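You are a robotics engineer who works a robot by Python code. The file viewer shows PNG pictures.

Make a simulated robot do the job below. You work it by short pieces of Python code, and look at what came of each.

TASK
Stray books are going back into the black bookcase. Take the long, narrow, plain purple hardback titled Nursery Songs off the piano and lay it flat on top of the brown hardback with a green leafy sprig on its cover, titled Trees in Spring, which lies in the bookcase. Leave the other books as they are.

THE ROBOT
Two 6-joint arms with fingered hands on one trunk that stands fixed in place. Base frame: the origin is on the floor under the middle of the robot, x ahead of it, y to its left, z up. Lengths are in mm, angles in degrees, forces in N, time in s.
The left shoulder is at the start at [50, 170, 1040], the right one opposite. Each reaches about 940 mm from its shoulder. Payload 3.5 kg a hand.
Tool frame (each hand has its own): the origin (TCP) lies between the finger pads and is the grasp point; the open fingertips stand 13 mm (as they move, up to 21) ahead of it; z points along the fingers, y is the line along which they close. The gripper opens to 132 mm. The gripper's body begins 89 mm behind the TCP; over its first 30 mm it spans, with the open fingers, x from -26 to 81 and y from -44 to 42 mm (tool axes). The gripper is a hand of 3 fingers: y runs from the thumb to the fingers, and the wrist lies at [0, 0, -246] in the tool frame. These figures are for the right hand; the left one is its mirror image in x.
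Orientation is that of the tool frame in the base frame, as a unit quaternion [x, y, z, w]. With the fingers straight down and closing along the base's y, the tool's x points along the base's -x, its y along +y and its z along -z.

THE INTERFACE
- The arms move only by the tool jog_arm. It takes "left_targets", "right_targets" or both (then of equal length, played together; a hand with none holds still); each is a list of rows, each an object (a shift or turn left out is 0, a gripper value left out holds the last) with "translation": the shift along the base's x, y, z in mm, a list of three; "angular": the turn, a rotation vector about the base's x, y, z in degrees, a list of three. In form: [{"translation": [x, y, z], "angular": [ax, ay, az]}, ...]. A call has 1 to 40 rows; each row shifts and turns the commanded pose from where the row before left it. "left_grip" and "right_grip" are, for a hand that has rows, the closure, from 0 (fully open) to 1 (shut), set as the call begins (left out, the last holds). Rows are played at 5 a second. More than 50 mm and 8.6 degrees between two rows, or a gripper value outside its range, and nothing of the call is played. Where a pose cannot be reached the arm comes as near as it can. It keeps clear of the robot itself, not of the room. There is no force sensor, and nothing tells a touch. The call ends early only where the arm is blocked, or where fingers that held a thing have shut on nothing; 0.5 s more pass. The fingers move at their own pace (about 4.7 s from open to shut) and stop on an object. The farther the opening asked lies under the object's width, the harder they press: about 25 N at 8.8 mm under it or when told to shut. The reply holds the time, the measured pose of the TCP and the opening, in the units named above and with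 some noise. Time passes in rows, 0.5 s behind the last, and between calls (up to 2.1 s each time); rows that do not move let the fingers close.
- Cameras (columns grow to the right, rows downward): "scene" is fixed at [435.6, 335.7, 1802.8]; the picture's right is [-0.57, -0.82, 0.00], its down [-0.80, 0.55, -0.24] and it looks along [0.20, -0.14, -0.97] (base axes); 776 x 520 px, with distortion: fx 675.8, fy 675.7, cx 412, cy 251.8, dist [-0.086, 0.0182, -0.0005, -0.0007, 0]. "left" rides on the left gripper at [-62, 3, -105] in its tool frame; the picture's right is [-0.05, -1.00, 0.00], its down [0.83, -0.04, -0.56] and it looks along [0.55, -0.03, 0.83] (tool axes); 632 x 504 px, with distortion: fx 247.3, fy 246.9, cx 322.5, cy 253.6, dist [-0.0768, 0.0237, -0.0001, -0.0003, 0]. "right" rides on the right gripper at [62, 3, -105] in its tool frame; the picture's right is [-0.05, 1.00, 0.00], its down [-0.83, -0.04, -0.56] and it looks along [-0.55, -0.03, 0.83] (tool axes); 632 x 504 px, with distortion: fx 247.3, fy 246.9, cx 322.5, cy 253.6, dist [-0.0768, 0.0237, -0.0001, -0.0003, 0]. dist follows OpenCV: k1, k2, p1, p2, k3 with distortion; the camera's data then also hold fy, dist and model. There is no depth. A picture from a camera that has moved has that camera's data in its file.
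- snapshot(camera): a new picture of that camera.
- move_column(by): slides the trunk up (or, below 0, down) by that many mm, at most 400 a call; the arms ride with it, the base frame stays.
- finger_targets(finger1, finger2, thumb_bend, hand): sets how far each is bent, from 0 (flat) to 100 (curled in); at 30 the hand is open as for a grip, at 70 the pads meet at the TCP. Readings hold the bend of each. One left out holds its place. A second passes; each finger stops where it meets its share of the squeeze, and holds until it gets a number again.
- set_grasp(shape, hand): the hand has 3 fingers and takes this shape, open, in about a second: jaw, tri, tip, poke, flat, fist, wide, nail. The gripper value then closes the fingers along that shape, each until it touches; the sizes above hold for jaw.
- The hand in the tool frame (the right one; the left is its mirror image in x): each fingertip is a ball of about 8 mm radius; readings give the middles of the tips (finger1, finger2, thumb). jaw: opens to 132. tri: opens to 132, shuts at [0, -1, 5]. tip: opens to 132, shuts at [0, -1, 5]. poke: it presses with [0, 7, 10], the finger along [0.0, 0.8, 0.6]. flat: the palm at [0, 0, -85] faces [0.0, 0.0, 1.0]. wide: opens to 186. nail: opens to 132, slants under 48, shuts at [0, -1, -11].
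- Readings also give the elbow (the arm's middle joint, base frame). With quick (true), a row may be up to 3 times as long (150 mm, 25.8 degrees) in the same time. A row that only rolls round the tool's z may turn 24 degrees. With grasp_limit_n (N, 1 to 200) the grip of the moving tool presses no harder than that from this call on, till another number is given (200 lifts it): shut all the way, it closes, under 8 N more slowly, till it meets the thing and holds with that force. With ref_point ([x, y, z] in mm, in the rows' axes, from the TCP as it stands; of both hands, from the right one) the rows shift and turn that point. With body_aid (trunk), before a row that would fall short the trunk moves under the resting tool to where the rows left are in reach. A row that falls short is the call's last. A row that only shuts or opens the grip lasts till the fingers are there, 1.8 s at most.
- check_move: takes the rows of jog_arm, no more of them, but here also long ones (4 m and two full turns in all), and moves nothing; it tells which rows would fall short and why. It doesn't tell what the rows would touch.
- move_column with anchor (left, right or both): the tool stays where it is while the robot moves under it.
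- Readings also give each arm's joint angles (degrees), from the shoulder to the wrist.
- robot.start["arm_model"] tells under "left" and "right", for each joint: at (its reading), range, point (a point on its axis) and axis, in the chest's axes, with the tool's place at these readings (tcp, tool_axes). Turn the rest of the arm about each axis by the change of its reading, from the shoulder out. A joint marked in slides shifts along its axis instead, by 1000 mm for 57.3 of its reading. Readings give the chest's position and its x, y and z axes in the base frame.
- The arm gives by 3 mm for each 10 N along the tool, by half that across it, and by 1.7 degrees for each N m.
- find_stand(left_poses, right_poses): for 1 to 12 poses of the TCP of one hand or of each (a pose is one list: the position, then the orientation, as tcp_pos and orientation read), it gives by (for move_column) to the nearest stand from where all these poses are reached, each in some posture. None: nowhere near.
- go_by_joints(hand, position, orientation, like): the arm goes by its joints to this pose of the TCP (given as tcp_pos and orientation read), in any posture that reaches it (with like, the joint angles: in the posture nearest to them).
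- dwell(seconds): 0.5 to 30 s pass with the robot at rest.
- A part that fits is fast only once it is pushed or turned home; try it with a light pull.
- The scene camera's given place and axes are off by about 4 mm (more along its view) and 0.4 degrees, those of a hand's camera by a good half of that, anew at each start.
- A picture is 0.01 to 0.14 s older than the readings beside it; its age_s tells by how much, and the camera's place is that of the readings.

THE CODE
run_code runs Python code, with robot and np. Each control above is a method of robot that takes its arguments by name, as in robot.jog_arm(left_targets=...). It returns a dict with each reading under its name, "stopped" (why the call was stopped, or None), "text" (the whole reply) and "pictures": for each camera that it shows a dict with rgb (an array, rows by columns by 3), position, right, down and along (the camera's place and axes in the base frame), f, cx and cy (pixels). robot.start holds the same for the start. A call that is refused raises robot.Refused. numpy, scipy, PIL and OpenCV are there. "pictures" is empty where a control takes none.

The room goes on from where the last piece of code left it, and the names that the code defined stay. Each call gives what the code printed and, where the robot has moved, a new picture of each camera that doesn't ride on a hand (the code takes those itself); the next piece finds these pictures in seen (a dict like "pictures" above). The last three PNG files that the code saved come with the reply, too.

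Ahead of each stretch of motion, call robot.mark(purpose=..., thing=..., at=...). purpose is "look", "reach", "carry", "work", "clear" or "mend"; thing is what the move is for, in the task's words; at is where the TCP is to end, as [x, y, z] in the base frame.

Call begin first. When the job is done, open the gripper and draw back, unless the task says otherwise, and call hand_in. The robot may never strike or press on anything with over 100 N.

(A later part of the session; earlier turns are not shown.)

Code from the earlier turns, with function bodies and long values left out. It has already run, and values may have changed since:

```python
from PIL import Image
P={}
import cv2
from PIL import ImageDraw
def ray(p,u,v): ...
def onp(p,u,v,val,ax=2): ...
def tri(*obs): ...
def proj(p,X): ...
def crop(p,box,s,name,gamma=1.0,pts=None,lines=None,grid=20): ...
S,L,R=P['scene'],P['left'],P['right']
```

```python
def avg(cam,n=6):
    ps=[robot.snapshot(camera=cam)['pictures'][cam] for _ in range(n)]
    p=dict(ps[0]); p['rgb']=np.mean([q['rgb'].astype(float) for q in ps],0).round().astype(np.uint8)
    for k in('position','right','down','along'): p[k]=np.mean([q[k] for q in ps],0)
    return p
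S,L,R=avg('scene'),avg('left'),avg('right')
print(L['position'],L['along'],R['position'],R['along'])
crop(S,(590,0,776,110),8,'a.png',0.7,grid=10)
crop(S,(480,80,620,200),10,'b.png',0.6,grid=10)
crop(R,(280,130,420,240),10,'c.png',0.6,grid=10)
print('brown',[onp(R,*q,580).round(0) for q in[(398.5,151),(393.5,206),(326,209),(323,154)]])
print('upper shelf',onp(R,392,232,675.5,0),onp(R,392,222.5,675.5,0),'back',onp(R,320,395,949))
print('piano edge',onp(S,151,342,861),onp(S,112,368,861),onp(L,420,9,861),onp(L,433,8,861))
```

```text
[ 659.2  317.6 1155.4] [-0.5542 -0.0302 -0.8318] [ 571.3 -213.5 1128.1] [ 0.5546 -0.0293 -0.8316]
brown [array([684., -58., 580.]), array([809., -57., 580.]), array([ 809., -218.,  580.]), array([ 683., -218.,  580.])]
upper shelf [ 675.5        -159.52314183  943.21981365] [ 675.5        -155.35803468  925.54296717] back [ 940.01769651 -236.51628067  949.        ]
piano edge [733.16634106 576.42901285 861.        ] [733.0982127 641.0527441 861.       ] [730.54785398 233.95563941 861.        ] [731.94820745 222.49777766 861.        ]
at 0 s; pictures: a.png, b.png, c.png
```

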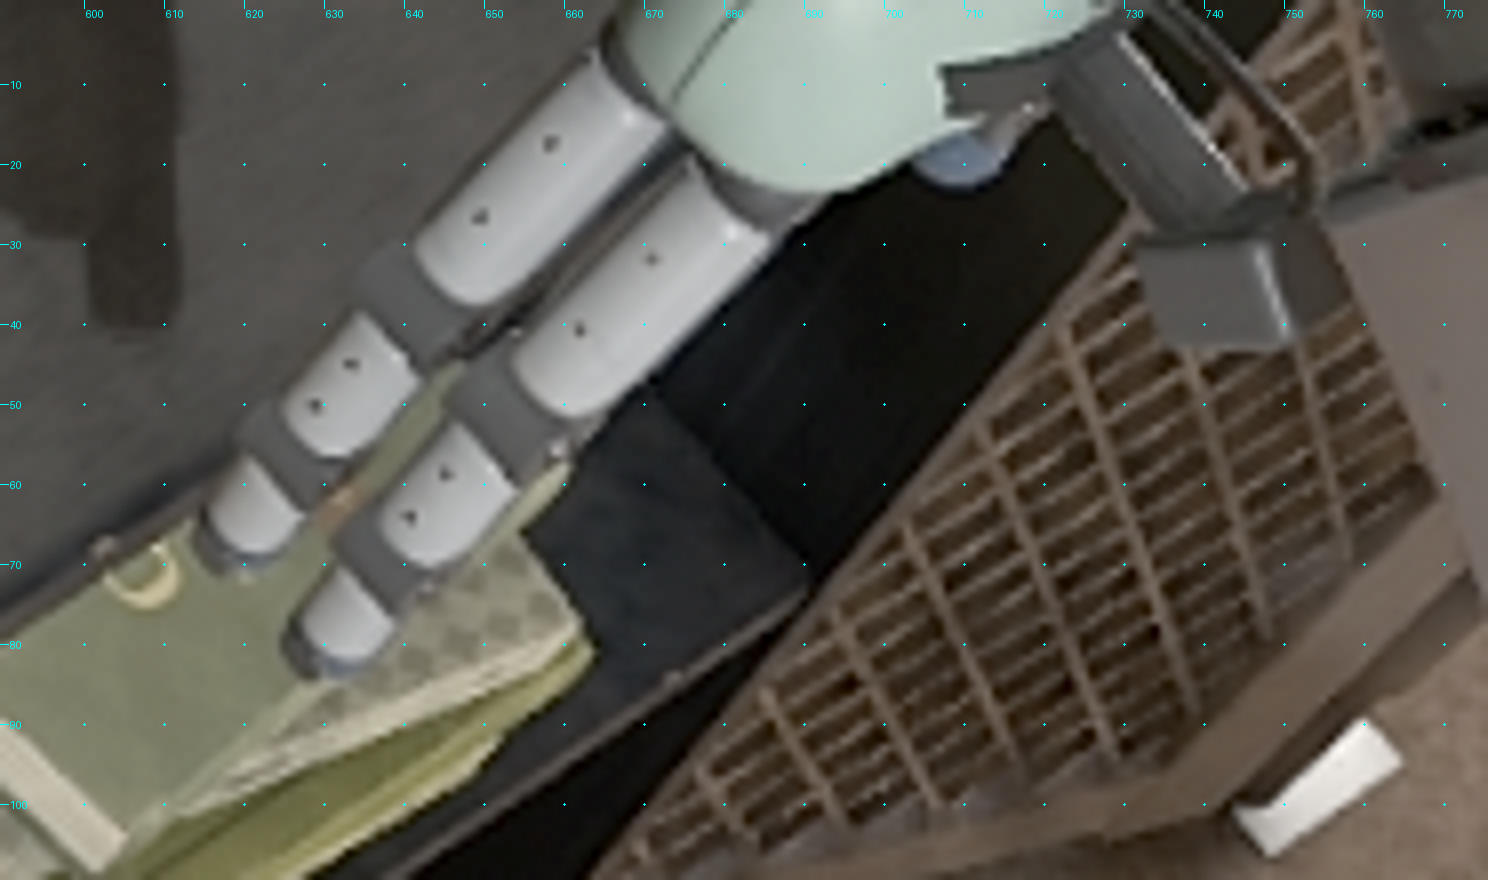

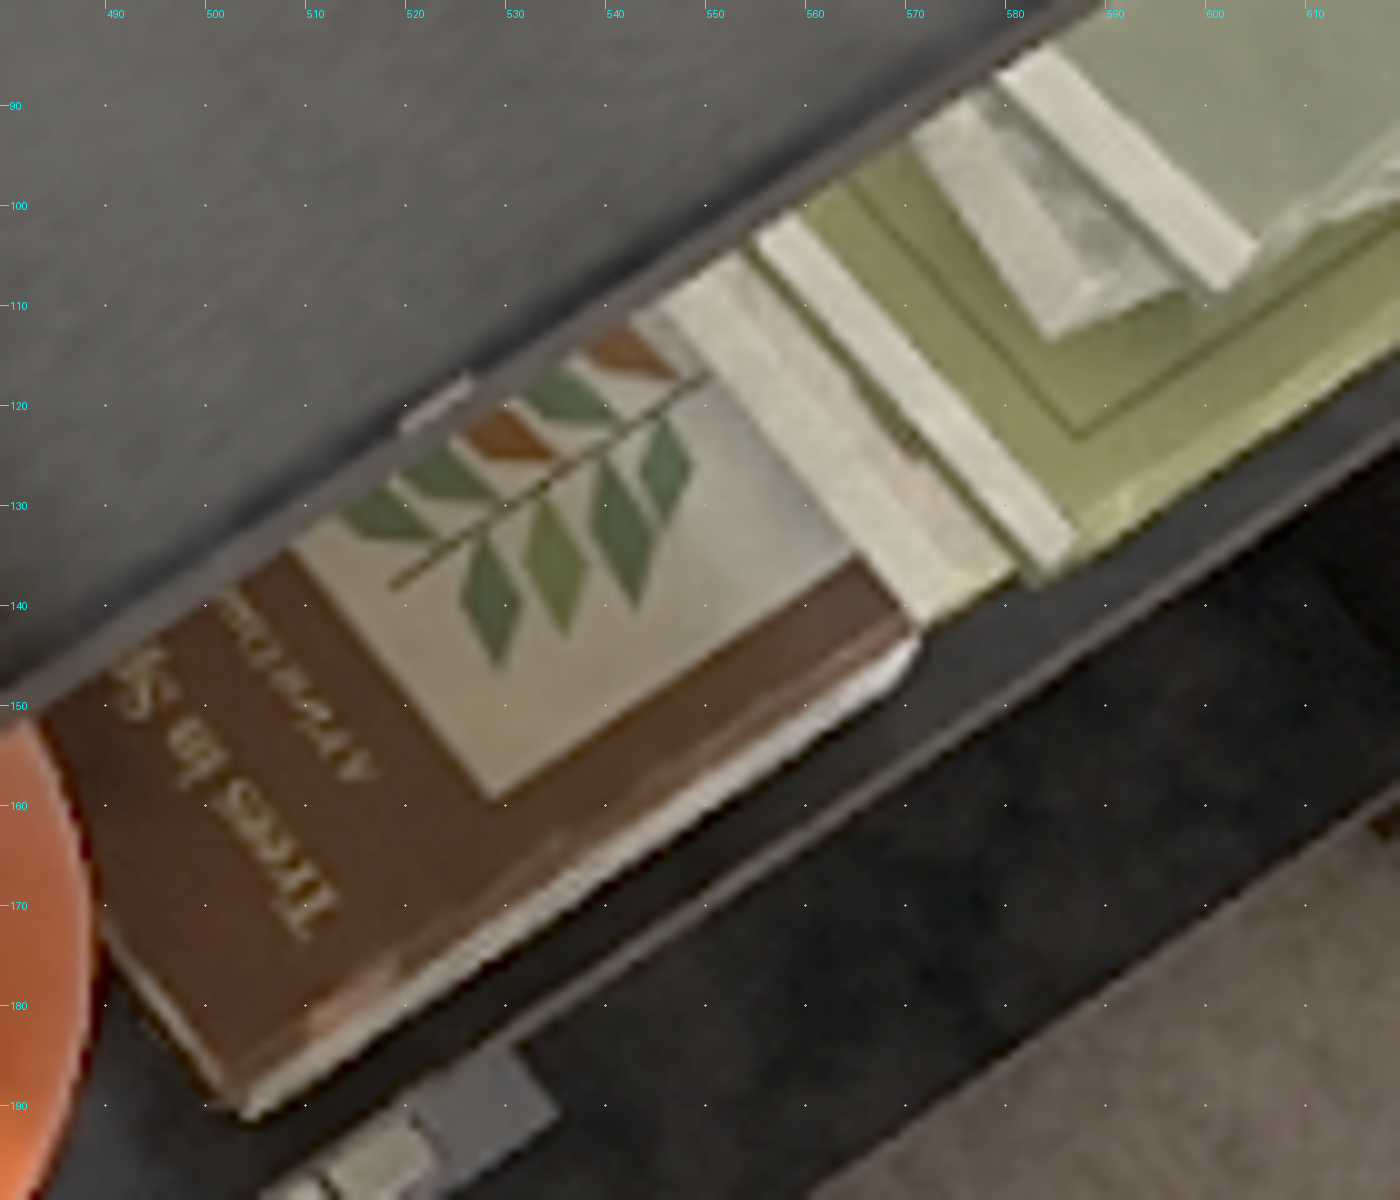

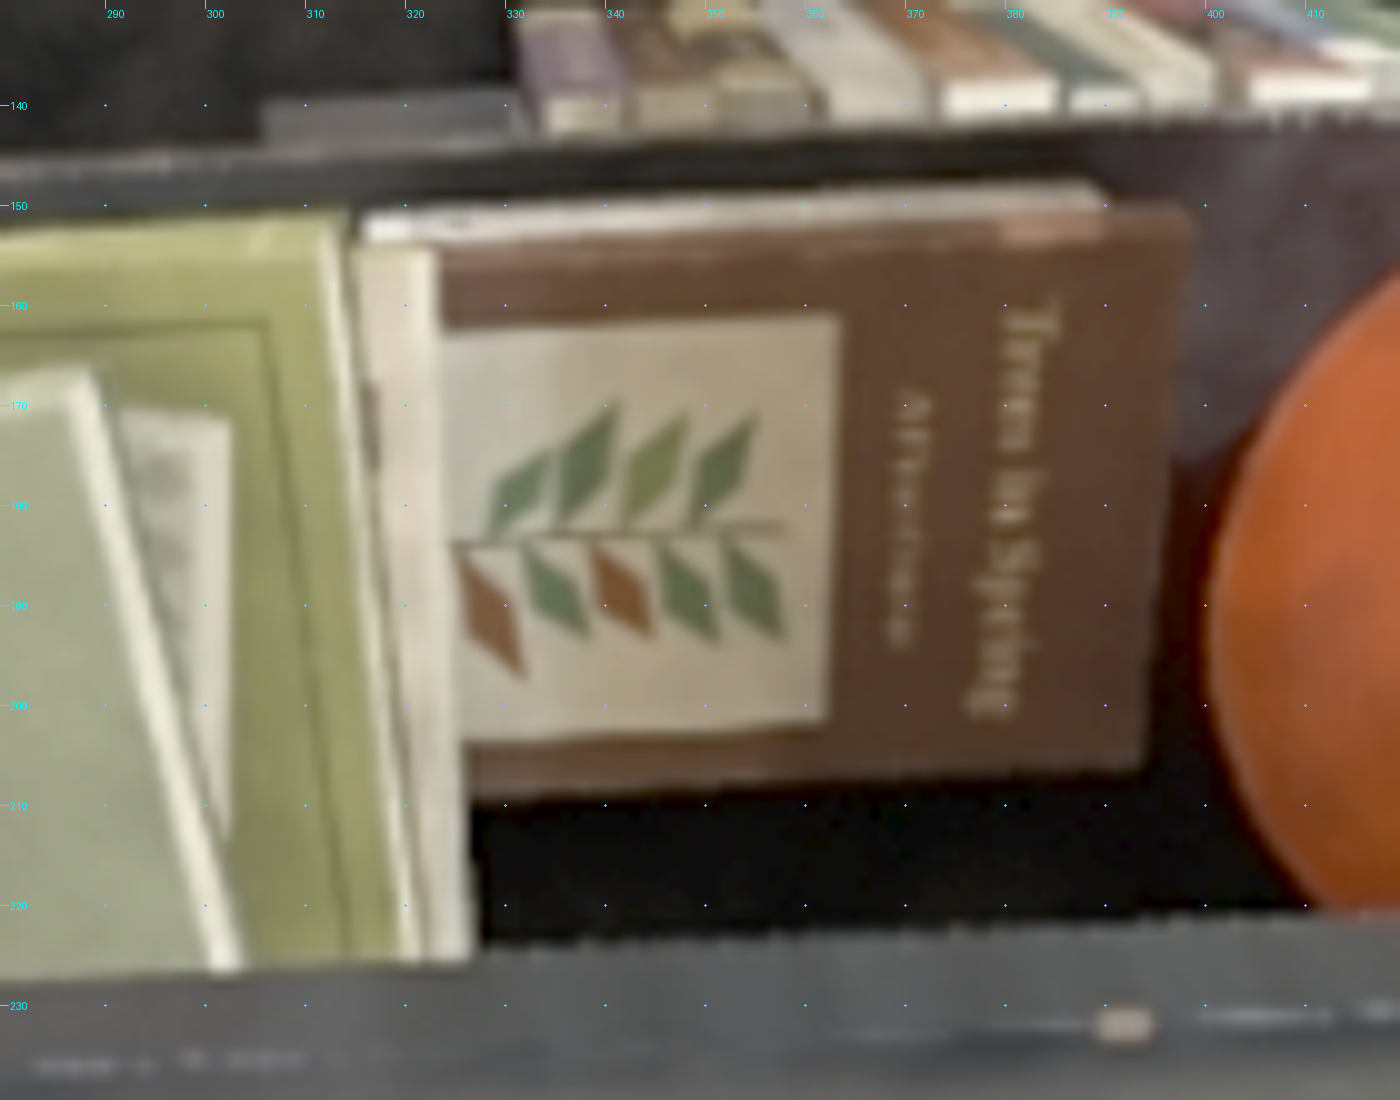

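```python
from scipy.optimize import least_squares
from scipy.spatial.transform import Rotation as Ro
def adj(p,x):
    q=dict(p); Rm=Ro.from_rotvec(np.radians(x[3:6])).as_matrix()
    q['position']=p['position']+x[:3]
    for k in('right','down','along'): q[k]=Rm@p[k]
    return q
SR=[('quilt',(605.3,104),(286.5,169)),('panel',(528.8,159.5),(363.3,161)),('greenframe',(587.5,123.2),(306,162)),('balldot',(477.3,187),(445.5,165.3)),('shelfR',(690.5,72),(180,155)),('chip1',(523,120),(553,225.7)),('chip2',(602.5,67.7),(392,232)),('stem',(518.3,138.3),(358.3,182)),('leaf1',(529.3,147),(355.2,170.5)),('leaf2',(536,143.5),(348.3,170.5)),('leaf3',(543,140.8),(341.5,169)),('creamspot',(570.5,124.5),(316.7,169)),('chip3',(673.5,84.2),(200,153))]
SL=[('paperFL',(184.5,356),(86.5,49.5)),('l1',(212.5,330.5),(138.3,43.3)),('l2',(223,323.3),(156.3,44)),('l3',(233.5,316.5),(174.8,44.8)),('l4',(243.7,309.5),(193,45.5)),('l5',(254.5,302.8),(211.3,46.2)),('shade',(287.5,287),(266,57.5)),('blackkey',(278,362.5),(227,118)),('bk2',(293,352),(246,118.5))]
obs=[[('S',a),('R',b)] for n,a,b in SR]+[[('S',a),('L',b)] for n,a,b in SL]
names=[n for n,_,_ in SR+SL]
obs.append([('S',(754.3,97.8)),('R',(125.5,117))]);names.append('foot')
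obs.append([('S',(584,136.5)),('L',(600.5,105.5)),('R',(313,152.5))]);names.append('greenpages')
C0={'S':S,'L':L,'R':R}
X0=np.array([tri(*[(C0[c],*uv) for c,uv in o])[0] for o in obs])
known=[('S',np.array([633-12.1,-217.4+73.6,1024.4-5]),(631.0,78.7)),('S',np.array([633+11.9,-217.4+73.8,1024.4-5]),(619.8,65.2))]
def res(x):
    C={c:adj(C0[c],x[6*i:6*i+6]) for i,c in enumerate('SLR')}
    X=x[18:].reshape(-1,3); r=[]
    for o,Xi in zip(obs,X):
        for c,uv in o: r+=list((proj(C[c],Xi)[0]-uv)/0.5)
    for c,Xi,uv in known: r+=list((proj(C[c],Xi)[0]-uv)/0.9)
    r+=list(x[0:3]/[3,3,5])+list(x[3:6]/0.3)+list(x[6:9]/1.7)+list(x[9:12]/0.2)+list(x[12:15]/1.7)+list(x[15:18]/0.2)
    return np.array(r)
print([proj(S,k[1]) for k in known])
so=least_squares(res,np.r_[np.zeros(18),X0.ravel()],loss='soft_l1')
print(so.x[:18].reshape(3,6).round(2),so.cost)
for n,X in zip(names,so.x[18:].reshape(-1,3)): print(n,X.round(1))
cS,cL,cR=so.x[:6],so.x[6:12],so.x[12:18]
S2,L2,R2=adj(S,cS),adj(L,cL),adj(R,cR)
# ball outline
def outline(p,box):
    a=p['rgb'].astype(float); m=(a[...,0]>125)&(a[...,0]>1.55*a[...,1])
    mm=np.zeros(m.shape,np.uint8); mm[box[1]:box[3],box[0]:box[2]]=m[box[1]:box[3],box[0]:box[2]]
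    return max(cv2.findContours(mm,cv2.RETR_EXTERNAL,cv2.CHAIN_APPROX_NONE)[0],key=len)[:,0]
bS=[(483,152),(487,161),(489,172),(488,183),(484,195),(477,206),(468,215),(457,221),(444,223.5),(432,222.5)]
bR=[(410,219),(403,207),(400.2,192),(402,180),(408,168),(419,156),(434,149),(450,146.5),(466,150),(480,160),(488,173),(490,184)]
def rb(x):
    r=[]
    for p,pts in((S2,bS),(R2,bR)):
        for uv in pts:
            o,d=ray(p,*uv); r.append(np.linalg.norm(np.cross(x[:3]-o,d))-x[3])
    return r
b=least_squares(rb,[750,30,640,85]); print('ball',b.x.round(1),np.round(b.fun,1))
```

```text
[array([[633.24756242,  80.76513507]]), array([[621.39639542,  67.14910573]])]
[[-0.17 -0.4   0.1   0.02  0.21 -0.07]
 [-0.26 -0.05  0.29 -0.03  0.05 -0.09]
 [ 0.97 -0.81  0.42 -0.05 -0.19  0.05]] 2.940217315719462
quilt [ 693.2 -288.5  659.1]
panel [ 705.1 -133.2  578. ]
greenframe [ 690.  -253.5  624.3]
balldot [697.    7.9 665.3]
shelfR [ 672.9 -545.4  550.7]
chip1 [674.9 -20.9 947.6]
chip2 [ 673.4 -162.3  950.5]
stem [ 751.6 -143.1  578.4]
leaf1 [ 725.4 -150.3  577. ]
leaf2 [ 724.  -165.6  577.4]
leaf3 [ 720.5 -180.5  577.1]
creamspot [ 710.5 -234.   604.9]
chip3 [ 673.2 -500.8  543.6]
paperFL [686.3 546.7 859.4]
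l1 [693.7 495.  859.5]
l2 [693.7 477.3 860.7]
l3 [693.8 460.1 859.9]
l4 [693.9 442.8 859.7]
l5 [693.9 425.3 859.3]
shade [687.4 374.5 853.9]
blackkey [622.1 454.7 754.7]
bk2 [622.3 426.7 755.1]
foot [  600.7 -1028.2    15.8]
greenpages [ 676.4 -239.5  605.4]
ball [765.5  36.4 615.3  89.5] [ 0.1  0.5  0.4 -0.5 -1.1 -1.2 -0.1  0.4 -0.  -0.6  0.5 -0.6 -0.4  0.1
  0.1  1.3  0.2  0.7  0.4 -0.1  0.2 -0. ]
at 0 s; pictures: none, as the robot has not moved
```

```python
st=robot.start
def toolcam(p,pos,q):
    Rm=Ro.from_quat(q).as_matrix(); t=dict(p)
    t['position']=Rm.T@(p['position']-np.array(pos))
    for k in('right','down','along'): t[k]=Rm.T@p[k]
    return t
Lt=toolcam(L,st['left_tcp_pos'],st['left_orientation']); print(Lt['position'],Lt['right'],Lt['down'],Lt['along'])
print(proj(Lt,st['left_fingertips'])*2)
for w in(9,10,11):
  print(w,'thumb',onp(Lt,993/2,583/2,-w,0).round(1),onp(Lt,962/2,490/2,-w,0).round(1),'finger',onp(Lt,120,252.5,-12-w,0).round(1),onp(Lt,146,208.5,-12-w,0).round(1))
def Rg(th,ps,ph=0):
    R0=np.array([[0,1,0],[1,0,0],[0,0,-1.]]).T  # tool x=+Y, y=+X
    return (Ro.from_euler('z',-ps,degrees=True)*Ro.from_euler('y',-ph,degrees=True)*Ro.from_euler('x',th,degrees=True)*Ro.from_matrix(R0))
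for th,ps,ph in[(20,15,2),(24,18,2),(26,16,2),(28,15,2),(25,20,1.5),(30,12,2)]:
    r=Rg(th,ps,ph); pos=np.array([768,409,874.]); w=pos+r.apply([0,0,-246])
    print(th,ps,ph,w.round(0),np.hypot(w[0]-48.5,w[1]-170.7).round(1),robot.find_stand(left_poses=[list(pos)+list(r.as_quat())])['text'])
```

```text
[ -62.8038744     1.87439613 -103.9       ] [-5.17026946e-02 -9.98705403e-01 -5.00000000e-04] [ 0.83068734 -0.04283871 -0.5551    ] [ 0.55425929 -0.02909154  0.8318    ]
[[337.14247296 420.20944031]
 [361.48544048 503.55668384]
 [924.83735032 491.62432948]]
9 thumb [ -9.  -61.6 -42.3] [ -9.  -73.5 -10.5] finger [-21.   59.9 -45.2] [-21.   70.9 -13.8]
10 thumb [-10.  -60.4 -43.4] [-10.  -72.1 -12.2] finger [-22.   58.5 -46.6] [-22.   69.2 -16. ]
11 thumb [-11.  -59.2 -44.6] [-11.  -70.7 -14. ] finger [-23.   57.1 -48. ] [-23.   67.6 -18.2]
20 15 2 [ 738.  330. 1105.] 708.0 by: None
24 18 2 [ 730.  316. 1099.] 696.5 by: None
26 16 2 [ 731.  307. 1095.] 695.9 by: None
28 15 2 [ 731.  299. 1091.] 694.3 by: None
25 20 1.5 [ 727.  313. 1097.] 693.3 by: None
30 12 2 [ 735.  290. 1087.] 697.0 by: None
at 0 s; pictures: scene
```

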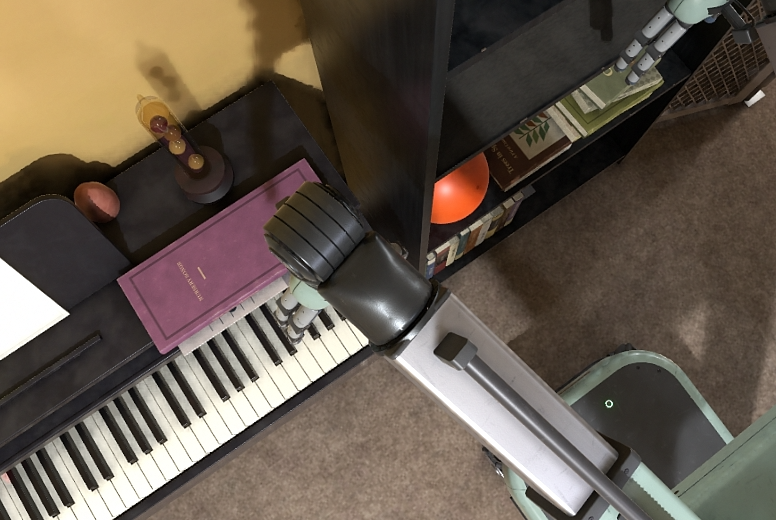

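```python
r0=Ro.from_quat(st['left_orientation']); p0=np.array(st['left_tcp_pos'])
r=Rg(25,18,2)
for x in(770,765,760,755,750,740,730,720,700):
    pos=np.array([x,409,874.]); w=pos+r.apply([0,0,-246])
    print(x,np.hypot(w[0]-48.5,w[1]-170.7).round(1),robot.find_stand(left_poses=[[float(v) for v in list(pos)+list(r.as_quat())]])['text'])
for x in(780,775,770,765,760,750):
    pos=np.array([x,409,816.]); w=pos+r.apply([0,0,-246])
    o=robot.check_move(left_targets=[{'translation':(pos-p0).tolist(),'angular':(r*r0.inv()).as_rotvec(degrees=True).tolist()}])
    print(x,np.linalg.norm(w-[48.5,170.7,1040.8]).round(1),o['text'])
```

```text
770 696.6 by: None
765 691.7 by: None
760 686.8 by: None
755 681.9 by: None
750 677.0 by: None
740 667.2 by: None
730 657.5 by: 0.0
720 647.7 by: 0.0
700 628.2 by: 0.0
780 706.4 left hand would fall short: row 1 (row 1: joint 3 at its end (1 is at the shoulder); short by 25.0 mm and 8.0 degrees; no clear posture reaches the last pose from here; it does with the tool turned by [14.0, -25.0, -8.0] degrees about the base axes; with body_aid the robot looks for a place from which the rows are in reach)
left fingertips at the last pose, as now bent (base frame): [[848.0, 377.0, 810.0], [854.0, 397.0, 820.0], [709.0, 433.0, 811.0]]
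775 701.5 every row is in reach
left fingertips at the last pose, as now bent (base frame): [[843.0, 377.0, 810.0], [849.0, 397.0, 820.0], [704.0, 433.0, 811.0]]
770 696.6 every row is in reach
left fingertips at the last pose, as now bent (base frame): [[838.0, 377.0, 810.0], [844.0, 397.0, 820.0], [699.0, 433.0, 811.0]]
765 691.7 every row is in reach
left fingertips at the last pose, as now bent (base frame): [[833.0, 377.0, 810.0], [839.0, 397.0, 820.0], [694.0, 433.0, 811.0]]
760 686.8 every row is in reach
left fingertips at the last pose, as now bent (base frame): [[828.0, 377.0, 810.0], [834.0, 397.0, 820.0], [689.0, 433.0, 811.0]]
750 677.0 every row is in reach
left fingertips at the last pose, as now bent (base frame): [[818.0, 377.0, 810.0], [824.0, 397.0, 820.0], [679.0, 433.0, 811.0]]
at 0 s; pictures: scene
```

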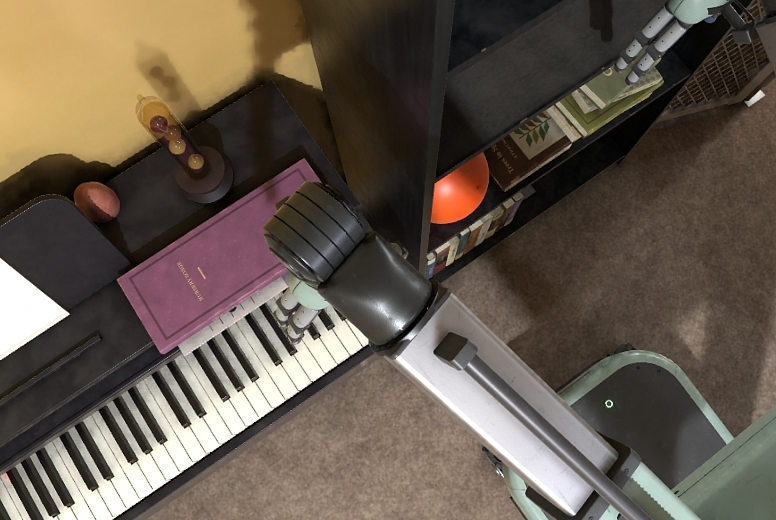

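```python
pts=np.array([onp(S2,*q,858)[:2] for q in[(185,195),(195,201.5),(205,203.3),(215,201.5),(224,195.5),(231,185),(233,175),(230,162)]])
c=least_squares(lambda x:np.linalg.norm(pts-x[:2],axis=1)-x[2],[900,400,40]); print('ornament base',c.x.round(1))
for z in(874,878,882):print(z,[onp(S2,*q,z).round(1)[:2].tolist() for q in [(116,279),(304,157.3),(159.5,351),(162,354)]],[onp(L2,*q,z).round(1)[:2].tolist() for q in [(22,7),(402,36)]])
print('side',[onp(S2,*q,673,0).round(0) for q in[(436,175),(426,175),(450,40),(434,40),(424,275),(418,275)]])
print('shelf edge',[onp(S2,*q,673,0).round(0) for q in[(532,183),(600,135),(690,72)]],[onp(R2,*q,673,0).round(0) for q in[(180,155),(300,145.3),(400,141.3),(473,139)]])
print('cream',[onp(S2,*q,603).round(0) for q in[(575,137),(549,108)]],[onp(R2,*q,603).round(0) for q in[(323,154.5),(326.7,225)]])
crop(S,(0,70,400,400),3,'a.png',0.5)
```

```text
ornament base [897.4 385.1  41.1]
874 [[832.3, 569.6], [832.3, 249.6], [707.8, 568.8], [702.3, 568.0]] [[706.7, 572.0], [708.0, 248.8]]
878 [[830.6, 568.6], [830.6, 250.0], [706.7, 567.8], [701.1, 567.0]] [[706.1, 568.4], [707.3, 249.7]]
882 [[828.8, 567.6], [828.9, 250.3], [705.5, 566.8], [700.0, 566.0]] [[705.4, 564.8], [706.6, 250.7]]
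side [array([673., 129., 963.]), array([673., 145., 989.]), array([ 673.,  128., 1292.]), array([ 673.,  146., 1308.]), array([673., 133., 343.]), array([673., 150., 388.])]
shelf edge [array([ 673., -128.,  525.]), array([ 673., -301.,  540.]), array([ 673., -543.,  553.])] [array([ 673., -546.,  549.]), array([ 673., -271.,  537.]), array([673., -48., 546.]), array([673., 117., 544.])]
cream [array([ 685., -226.,  603.]), array([ 762., -222.,  603.])] [array([ 682., -219.,  603.]), array([ 844., -219.,  603.])]
at 0 s; pictures: a.png
```

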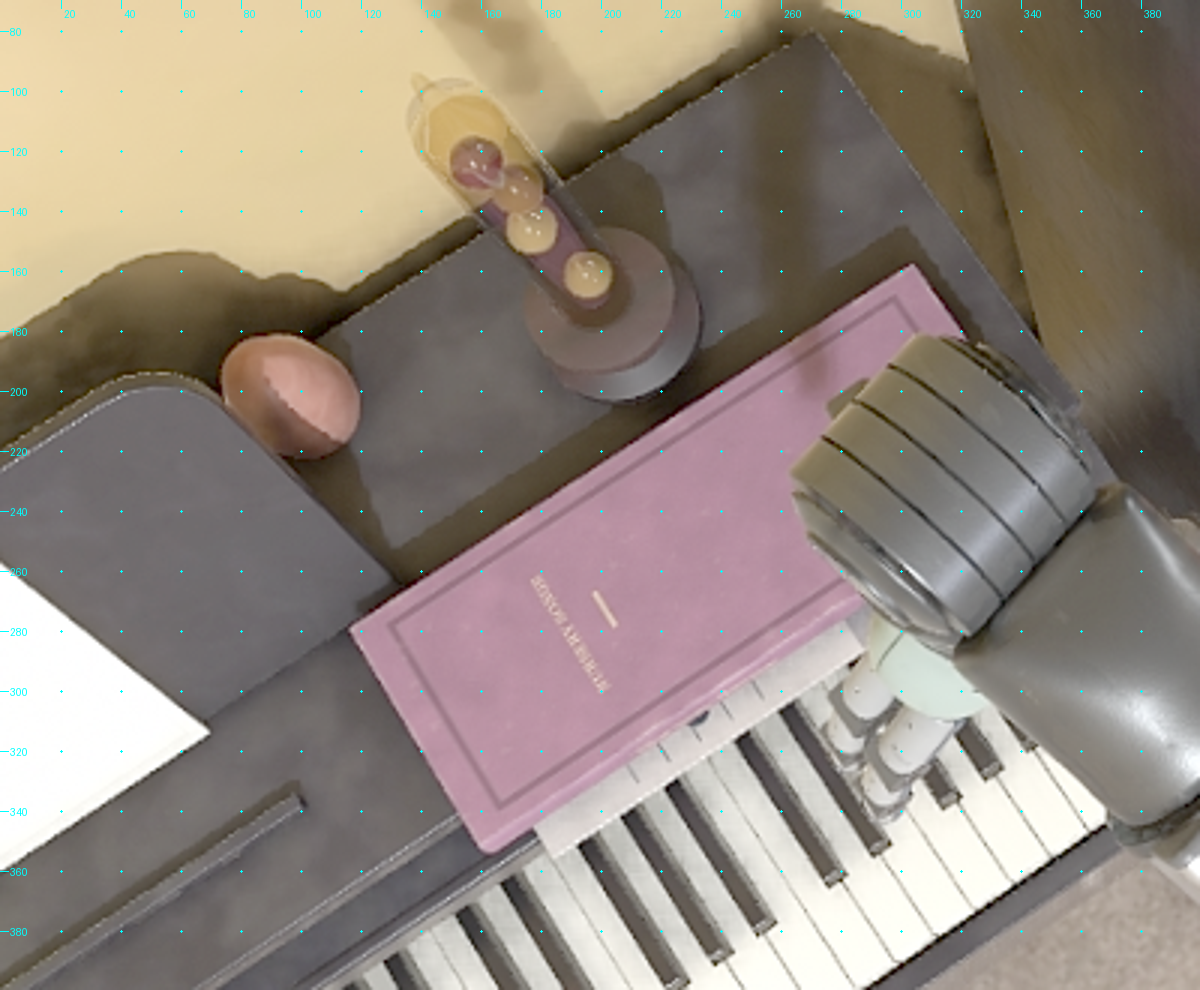

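```python
from scipy.spatial.transform import Slerp
CMD={'left':(np.array(st['left_tcp_pos']),Ro.from_quat([0,1,0,0])),'right':(np.array(st['right_tcp_pos']),Ro.from_quat([0,1,0,0]))}
def ease(n):
    v=np.minimum(1,np.minimum(np.arange(1,n+1),np.arange(n,0,-1))/3.); return np.cumsum(v)/v.sum()
def line(h,pos,r,n,via=None):
    p0,r0=CMD[h]; pos=np.array(pos,float); sl=Slerp([0,1],Ro.concatenate([r0,r])); out=[]
    for s in ease(n):
        s=min(s,1.)
        p=p0+(pos-p0)*s if via is None else (1-s)**2*p0+2*s*(1-s)*np.array(via)+s*s*pos
        out.append((p,sl(s)))
    return out
def rows(h,poses):
    p0,r0=CMD[h]; out=[]
    for p,r in poses:
        out.append({'translation':(p-p0).tolist(),'angular':(r*r0.inv()).as_rotvec(degrees=True).tolist()}); p0,r0=p,r
    return out
def show(o,h='left'):
    r=Ro.from_quat(o[h+'_orientation'])
    print('stopped',o['stopped'],'t',o['clock'],'pos',o[h+'_tcp_pos'],'err',(np.array(o[h+'_tcp_pos'])-CMD[h][0]).round(1),(r*CMD[h][1].inv()).as_rotvec(degrees=True).round(2))
    print(' width',o[h+'_width'],'bend',o[h+'_bend'],'tips',o[h+'_fingertips'],'\n world',(r.apply(o[h+'_fingertips'])+o[h+'_tcp_pos']).round(1).tolist(),'\n joints',o[h+'_joint angles'],'chest',o['chest position'])
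def go(left=None,right=None,**k):
    global last
    if left: k['left_targets']=rows('left',left)
    if right: k['right_targets']=rows('right',right)
    o=robot.jog_arm(**k); last=o
    if left: CMD['left']=left[-1]; show(o,'left')
    if right: CMD['right']=right[-1]; show(o,'right')
    if o['stopped']: print(o['text'])
    return o
RG=Rg(30,12,1.75)
pl=line('left',[690,390,945],RG,17)
pr=line('right',[440,-410,960],Ro.from_euler('z',35,degrees=True)*CMD['right'][1],17)
ck=robot.check_move(left_targets=rows('left',pl),right_targets=rows('right',pr))['text']; print(ck)
if 'short' not in ck:
    robot.mark(purpose='reach',thing='purple hardback Nursery Songs',at=[766,408,874])
    o=robot.set_grasp(shape='wide',hand='left'); show(o)
    o=go(pl,pr,left_grip=0.22)
    L1=avg('left',4); print(L1['position'])
    crop(L1,(0,0,632,504),2,'a.png',0.7,grid=40)
```

```text
every row is in reach
left fingertips at the last pose, as now bent (base frame): [[760.0, 367.0, 938.0], [764.0, 387.0, 950.0], [616.0, 407.0, 940.0]]
right fingertips at the last pose, as now bent (base frame): [[387.0, -355.0, 955.0], [407.0, -342.0, 955.0], [482.0, -471.0, 956.0]]
stopped None t 0.9 pos [596.6, 315.9, 1051.6] err [0.2 0.3 0.1] [0.   0.   0.11]
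 width 184.2 bend [4.0, 4.0, 0.0] tips [[-12.2, 99.8, -11.0], [12.9, 100.4, -11.3], [0.1, -102.2, -15.3]] 
 world [[608.6, 415.7, 1062.6], [583.5, 416.3, 1062.9], [596.7, 213.7, 1066.9]] 
 joints [14.8, 114.6, 0.0, 11.6, 0.0, -114.6, 75.1] chest [-1.3, 0.8, 1040.1]
stopped None t 5.2 pos [689.7, 387.8, 944.5] err [-0.3 -2.2 -0.5] [-0.09 -0.2   0.13]
 width 139.7 bend [25.0, 24.0, 26.0] tips [[-12.0, 80.2, 1.6], [11.8, 79.6, 1.6], [-0.1, -81.4, 0.8]] 
 world [[766.4, 361.9, 939.9], [769.7, 382.3, 951.7], [610.2, 404.8, 941.0]] 
 joints [9.4, 101.0, 0.0, 11.8, -27.0, -87.6, -22.9] chest [-1.5, 0.6, 1040.1]
stopped None t 5.2 pos [439.2, -409.0, 959.1] err [-0.8  1.  -0.9] [-0.22 -0.07 -0.2 ]
 width 132.0 bend [30.0, 30.0, 30.0] tips [[12.1, 73.4, 4.8], [-11.9, 73.8, 5.1], [-0.1, -75.3, 4.2]] 
 world [[387.4, -355.7, 954.0], [406.9, -341.6, 953.7], [482.3, -470.8, 955.2]] 
 joints [31.4, 110.0, 0.0, 3.8, -0.2, -109.9, -156.3] chest [-1.5, 0.6, 1040.1]
[ 670.1  284.9 1004.9]
at 5 s; pictures: scene, a.png
```

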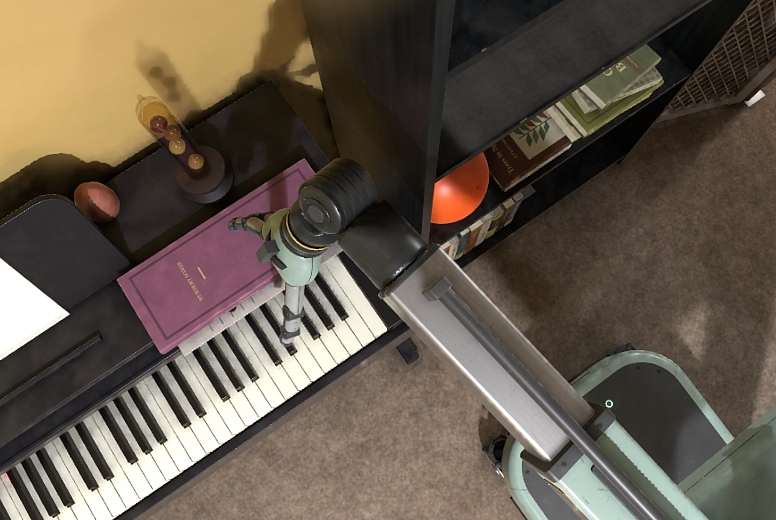

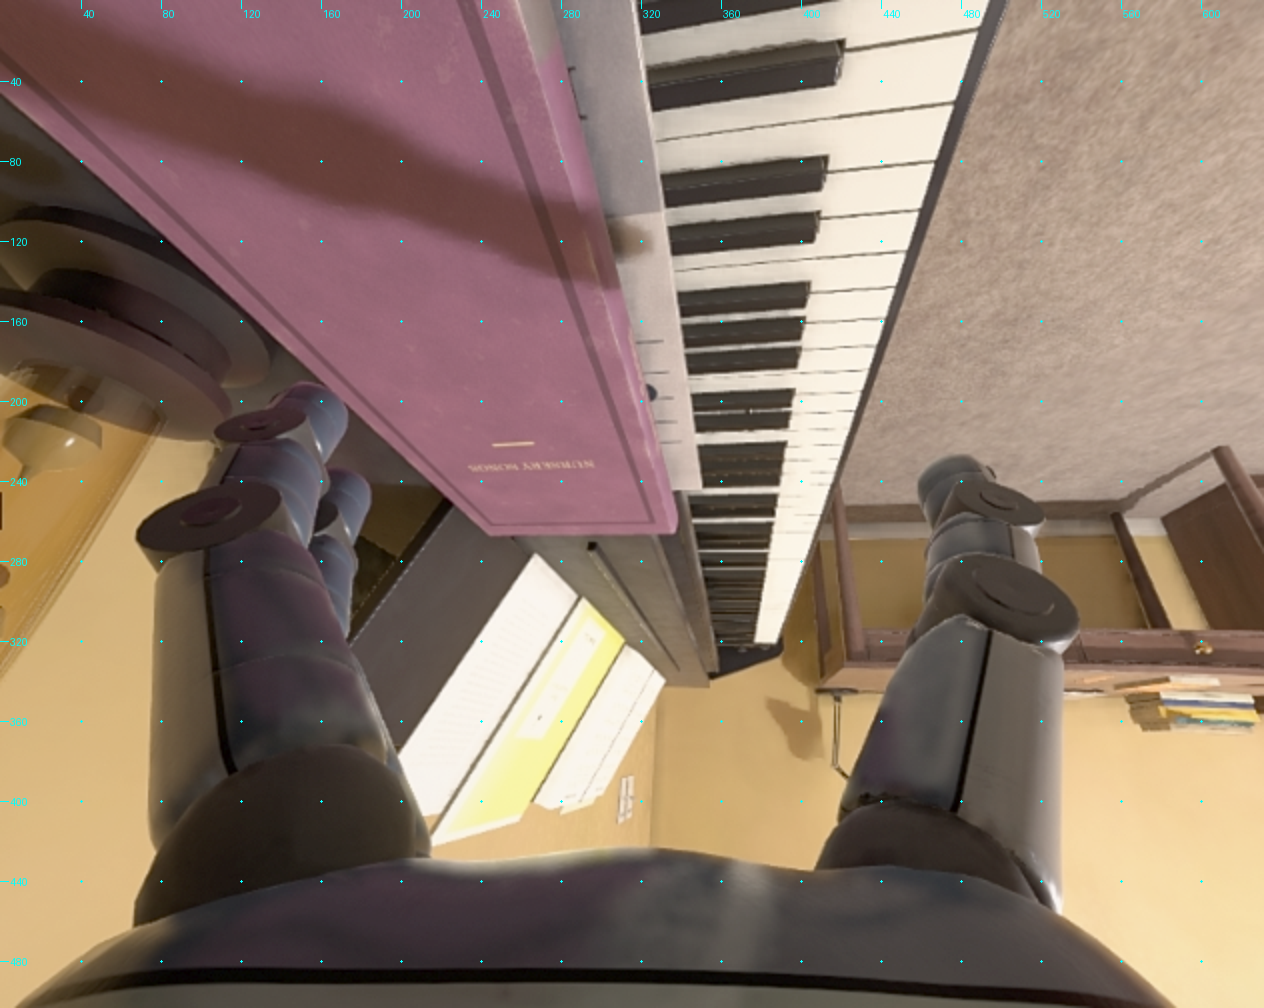

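```python
S1=avg('scene',4)
crop(L1,(230,150,370,280),9,'a.png',0.8,grid=10)
crop(L1,(230,0,370,130),9,'b.png',0.8,grid=10)
crop(S1,(105,250,265,370),8,'c.png',0.8,grid=10)
o=robot.snapshot(camera='left'); print(o['text']); print({k:v for k,v in L1.items() if k!='rgb'})
```

```text
taken
{'position': array([ 670.1,  284.9, 1004.9]), 'right': array([-0.9846,  0.1639, -0.0614]), 'down': array([0.0191, 0.4496, 0.8931]), 'along': array([ 0.174 ,  0.878 , -0.4458]), 'f': 247.3, 'cx': 322.5, 'cy': 253.6, 'fy': 246.9, 'dist': array([-0.0768,  0.0237, -0.0001, -0.0003,  0.    ]), 'model': 'radial', 'age_s': 0.115}
at 5 s; pictures: a.png, b.png, c.png
```

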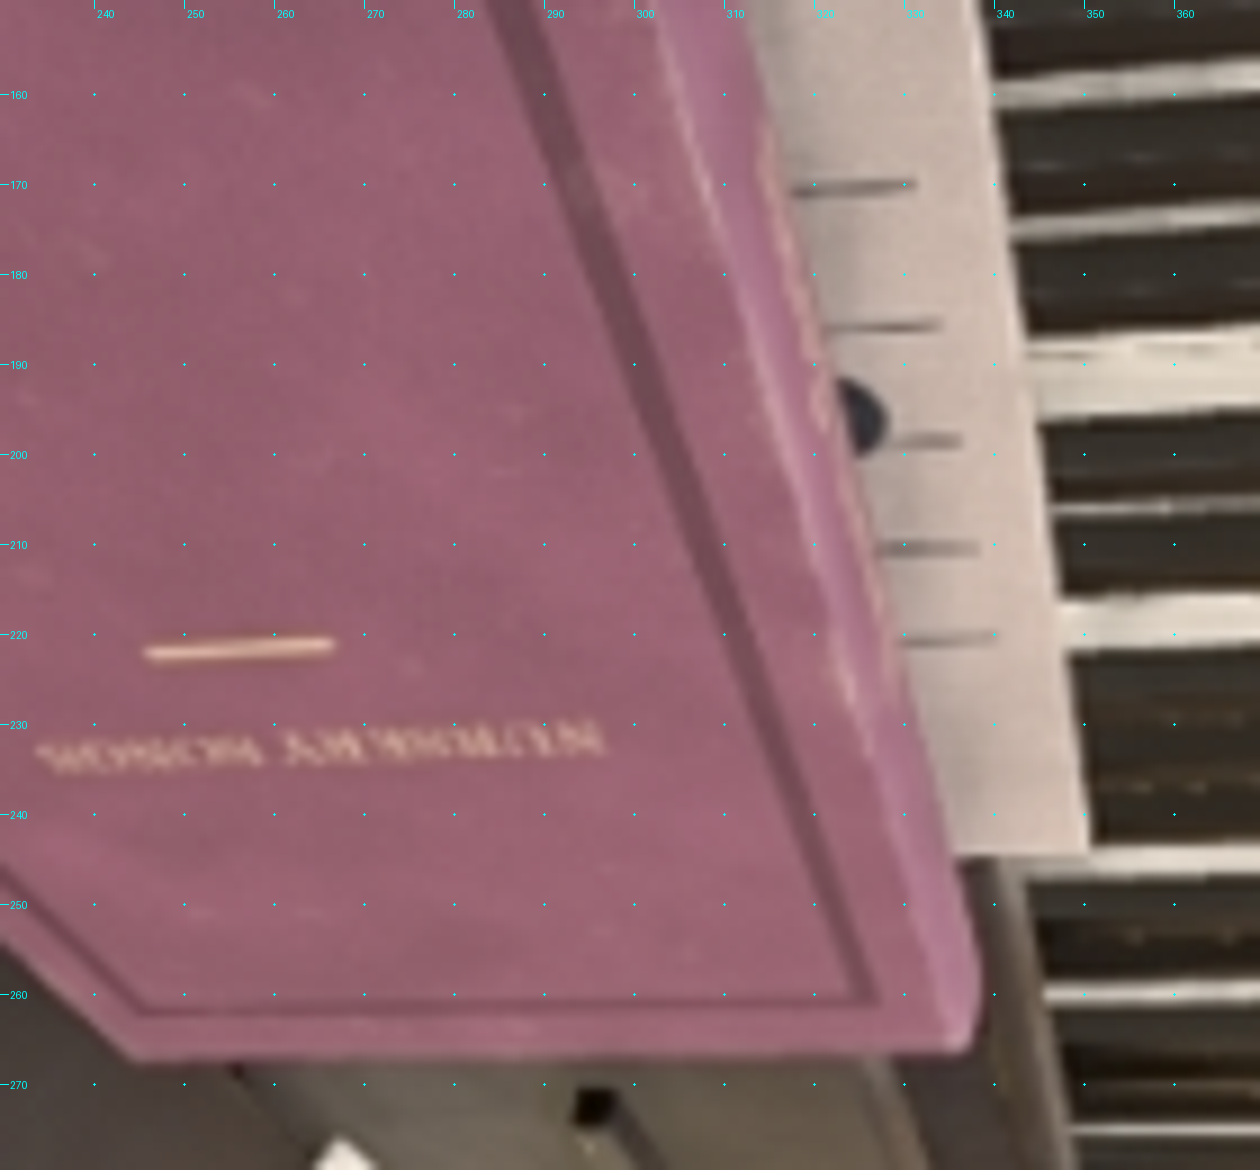

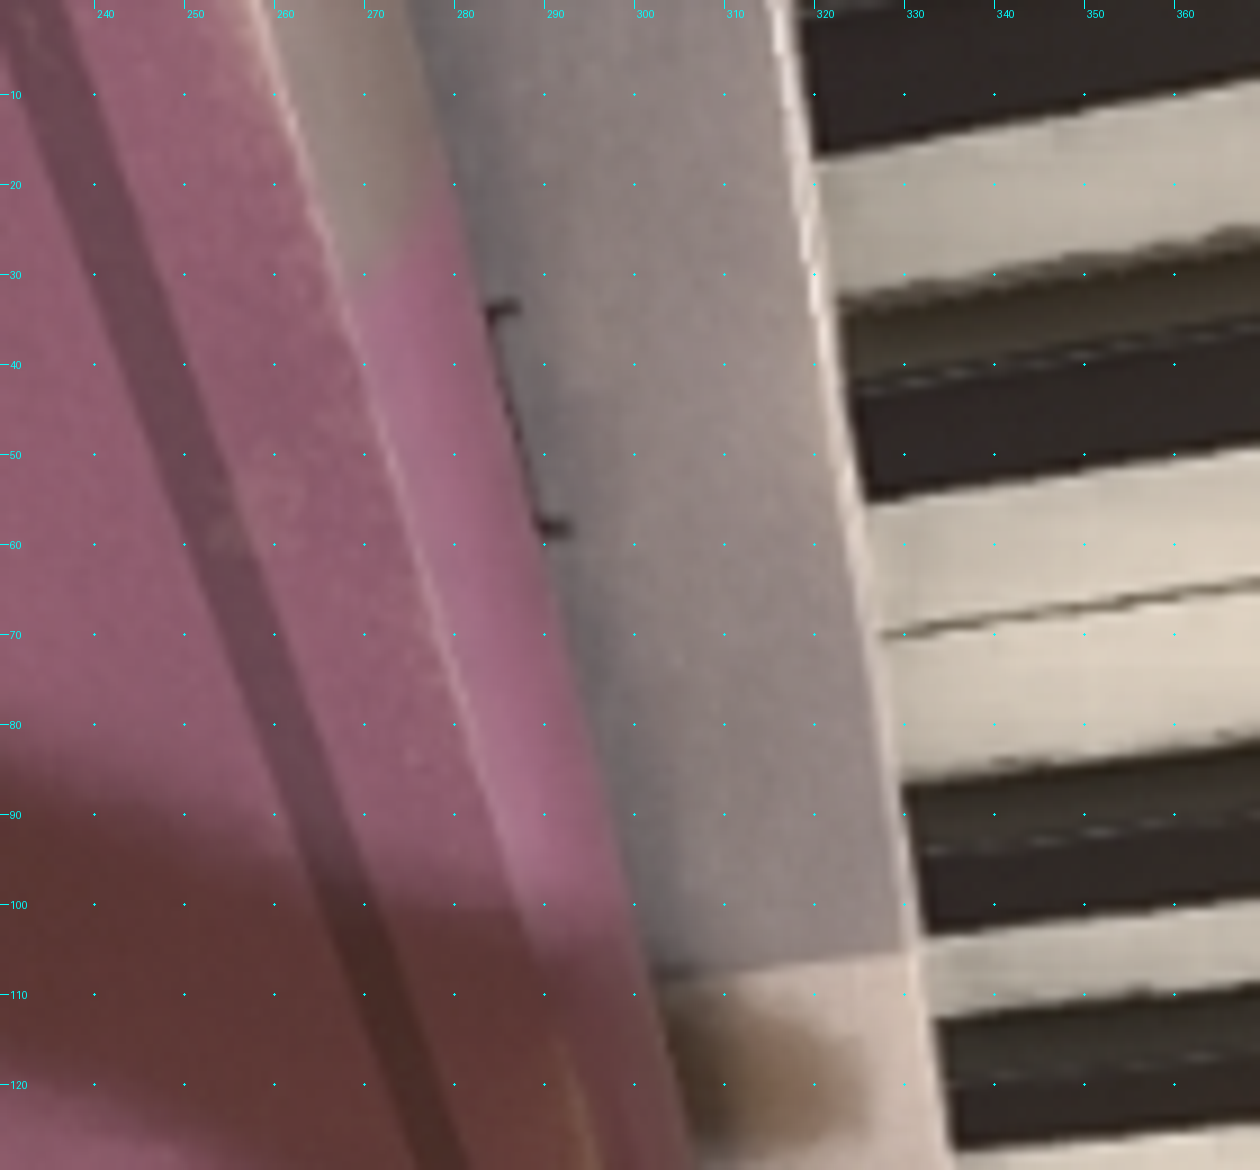

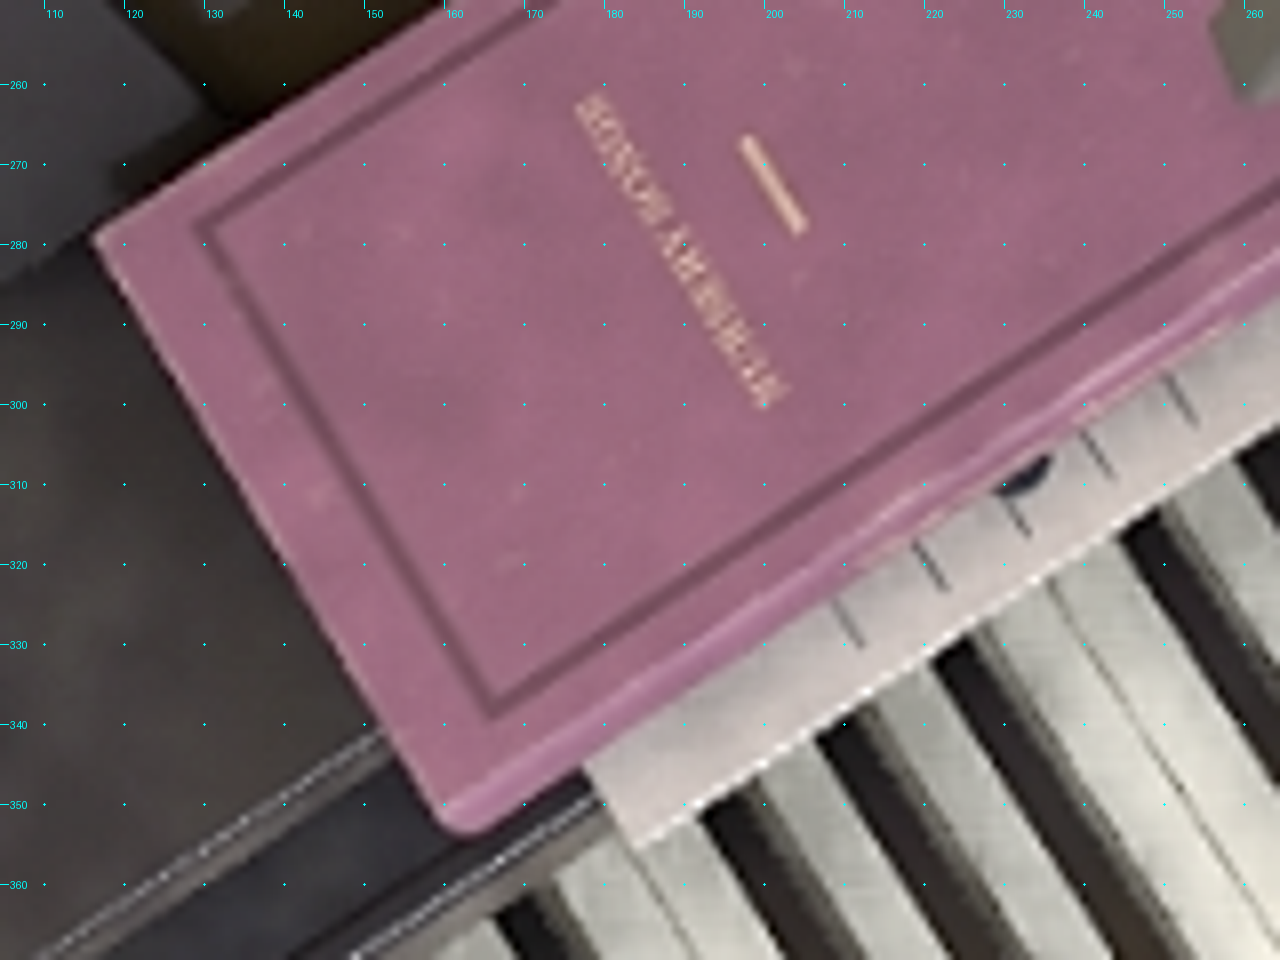

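```python
def adjc(p,x):
    B=np.stack([p['right'],p['down'],p['along']],1)
    return adj(p,np.r_[B@x[:3],B@x[3:6]])
IM={'S':S,'L':L,'L1':L1,'R':R}
OB={n:{'S':a,'R':b} for n,a,b in SR}
OB.update({n:{'S':a,'L':b} for n,a,b in SL})
OB['foot']={'S':(754.3,97.8),'R':(125.5,117)}
OB['paperFL'].update(L1=(350.3,244.3),S=(184.3,355.3))
for n,uv in zip(['l1','l2','l3','l4','l5'],[(340.3,220.4),(338.4,210.4),(336.5,198.5),(334.2,185.5),(331.4,170)]): OB[n]['L1']=uv
OB['shade'].update(L1=(329.3,105.2),L=(266,56.5),S=(287,286.3))
OB['m1']={'L':(295,38),'L1':(293,58.2)}; OB['m2']={'L':(306,38.6),'L1':(287.3,33.6)}
OB['bookBL']={'S':(115.9,279),'L1':(244,267.4)}
OB['frameBL']={'S':(129.7,278),'L1':(245.5,262)}
OB['frameFL']={'S':(166.2,338),'L1':(326,261)}
OB['bar1']={'S':(197.4,266.4),'L1':(245.4,222.1)}; OB['bar2']={'S':(204.8,278.7),'L1':(266.8,221)}
OB['bookFL']={'S':(159,350.3),'L':(22,7),'L1':(335,266.4)}
planes=[['paperFL','l1','l2','l3','l4','l5','shade','m1','m2'],['bookBL','frameBL','frameFL','bar1','bar2','bookFL'],['panel','stem','leaf1','leaf2','leaf3']]
def bundle():
    ims=list(IM); ns=list(OB)
    X0=np.array([tri(*[(IM[c],*uv) for c,uv in OB[n].items()])[0] for n in ns]); k=18+6*len(ims)
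    def cams(x):
        return {c:adj(adjc(IM[c],x[6*'SLR'.index(c[0]):][:6]),x[18+6*i:24+6*i]) for i,c in enumerate(ims)}
    def res(x):
        C=cams(x); X=dict(zip(ns,x[k:].reshape(-1,3))); r=[]
        for c in ims:
            m=[n for n in ns if c in OB[n]]
            if m: r+=list(((proj(C[c],[X[n] for n in m])-[OB[n][c] for n in m])/0.4).ravel())
        for c,Xi,uv in known: r+=list((proj(C[c],Xi)[0]-uv)/0.9)
        r+=list(x[0:3]/[3,3,5])+list(x[3:6]/0.3)+list(x[6:9]/1.7)+list(x[9:12]/0.2)+list(x[12:15]/1.7)+list(x[15:18]/0.2)
        for i in range(len(ims)): r+=list(x[18+6*i:21+6*i]/0.3)+list(x[21+6*i:24+6*i]/0.06)
        for pl in planes:
            z=np.array([X[n][2] for n in pl]); r+=list((z-z.mean())/0.3)
        return np.array(r)
    so=least_squares(res,np.r_[np.zeros(k),X0.ravel()],loss='soft_l1',max_nfev=60)
    print(so.x[:18].reshape(3,6).round(2),so.cost)
    return so.x[:18].reshape(3,6),cams(so.x),dict(zip(ns,so.x[k:].reshape(-1,3)))
HE,C,X=bundle()
for n in X: print(n,X[n].round(1))
zt=X['bar1'][2]; zp=X['l3'][2]
print('far edge',[onp(C['L1'],*q,zt).round(1) for q in[(1,47),(100,138),(200,228)]])
for z in(zt,(zt+zp)/2,zp): print('spine',[onp(C['L1'],*q,z).round(1) for q in[(279.3,20),(299.3,100),(314.5,160)]],onp(C['L'],340,38,z).round(1),onp(C['S'],200,330,z).round(1))
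print('spine top',[onp(C['L1'],*q,zt).round(1) for q in[(263.5,20),(282,80)]])
print('spine end',[onp(C['L1'],*q,X['bookFL'][1],1).round(1) for q in[(337,266),(338.5,260),(338,254)]])
```

```text
[[ 0.99 -0.09  3.25 -0.1   0.12  0.1 ]
 [ 1.01  0.33 -0.08 -0.01 -0.02  0.13]
 [-0.39  1.18  0.03 -0.25 -0.03 -0.04]] 12.736101597008197
quilt [ 693.4 -288.2  661. ]
panel [ 705.5 -133.4  580. ]
greenframe [ 690.2 -253.3  626.3]
balldot [697.4   7.2 667.3]
shelfR [ 673.1 -544.4  552.7]
chip1 [674.9 -21.3 948.4]
chip2 [ 673.5 -162.2  951.3]
stem [ 752.  -143.3  580. ]
leaf1 [ 725.5 -150.3  580. ]
leaf2 [ 724.2 -165.6  580. ]
leaf3 [ 720.6 -180.5  580. ]
creamspot [ 710.7 -233.8  607.1]
chip3 [ 673.5 -499.8  545.8]
paperFL [686.9 542.9 862.8]
l1 [693.9 492.  862.8]
l2 [694.  474.9 862.9]
l3 [693.9 457.5 862.8]
l4 [693.9 440.4 862.9]
l5 [693.8 423.  862.9]
shade [687.9 371.6 862.8]
blackkey [622.9 452.3 758.2]
bk2 [623.1 424.6 758.7]
foot [  601.9 -1030.     14.2]
m1 [702.9 344.  862.9]
m2 [702.8 333.5 862.8]
bookBL [829.9 565.  881.6]
frameBL [819.7 547.9 881.6]
frameFL [716.3 547.6 881.7]
bar1 [778.4 460.1 881.7]
bar2 [757.3 460.4 881.6]
bookFL [706.5 563.8 881.6]
far edge [array([829.7, 313.8, 881.7]), array([832.5, 359.1, 881.7]), array([830.8, 466.1, 881.7])]
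spine [array([700.2, 322.2, 881.7]), array([700.2, 355.3, 881.7]), array([700.1, 395.1, 881.7])] [702.1 303.1 881.7] [699.3 503.  881.7]
spine [array([702.5, 325. , 872.3]), array([702.6, 360.6, 872.3]), array([702.5, 403.5, 872.3])] [703.6 302.7 872.3] [702.  504.7 872.3]
spine [array([704.9, 327.9, 862.8]), array([705. , 366. , 862.8]), array([704.9, 411.9, 862.8])] [705.1 302.2 862.8] [704.7 506.5 862.8]
spine top [array([706.5, 321.2, 881.7]), array([706.1, 344.5, 881.7])]
spine end [array([704.9, 563.8, 881.3]), array([703.3, 563.8, 873.1]), array([704.2, 563.8, 864.6])]
at 5 s; pictures: none, as the robot has not moved
```

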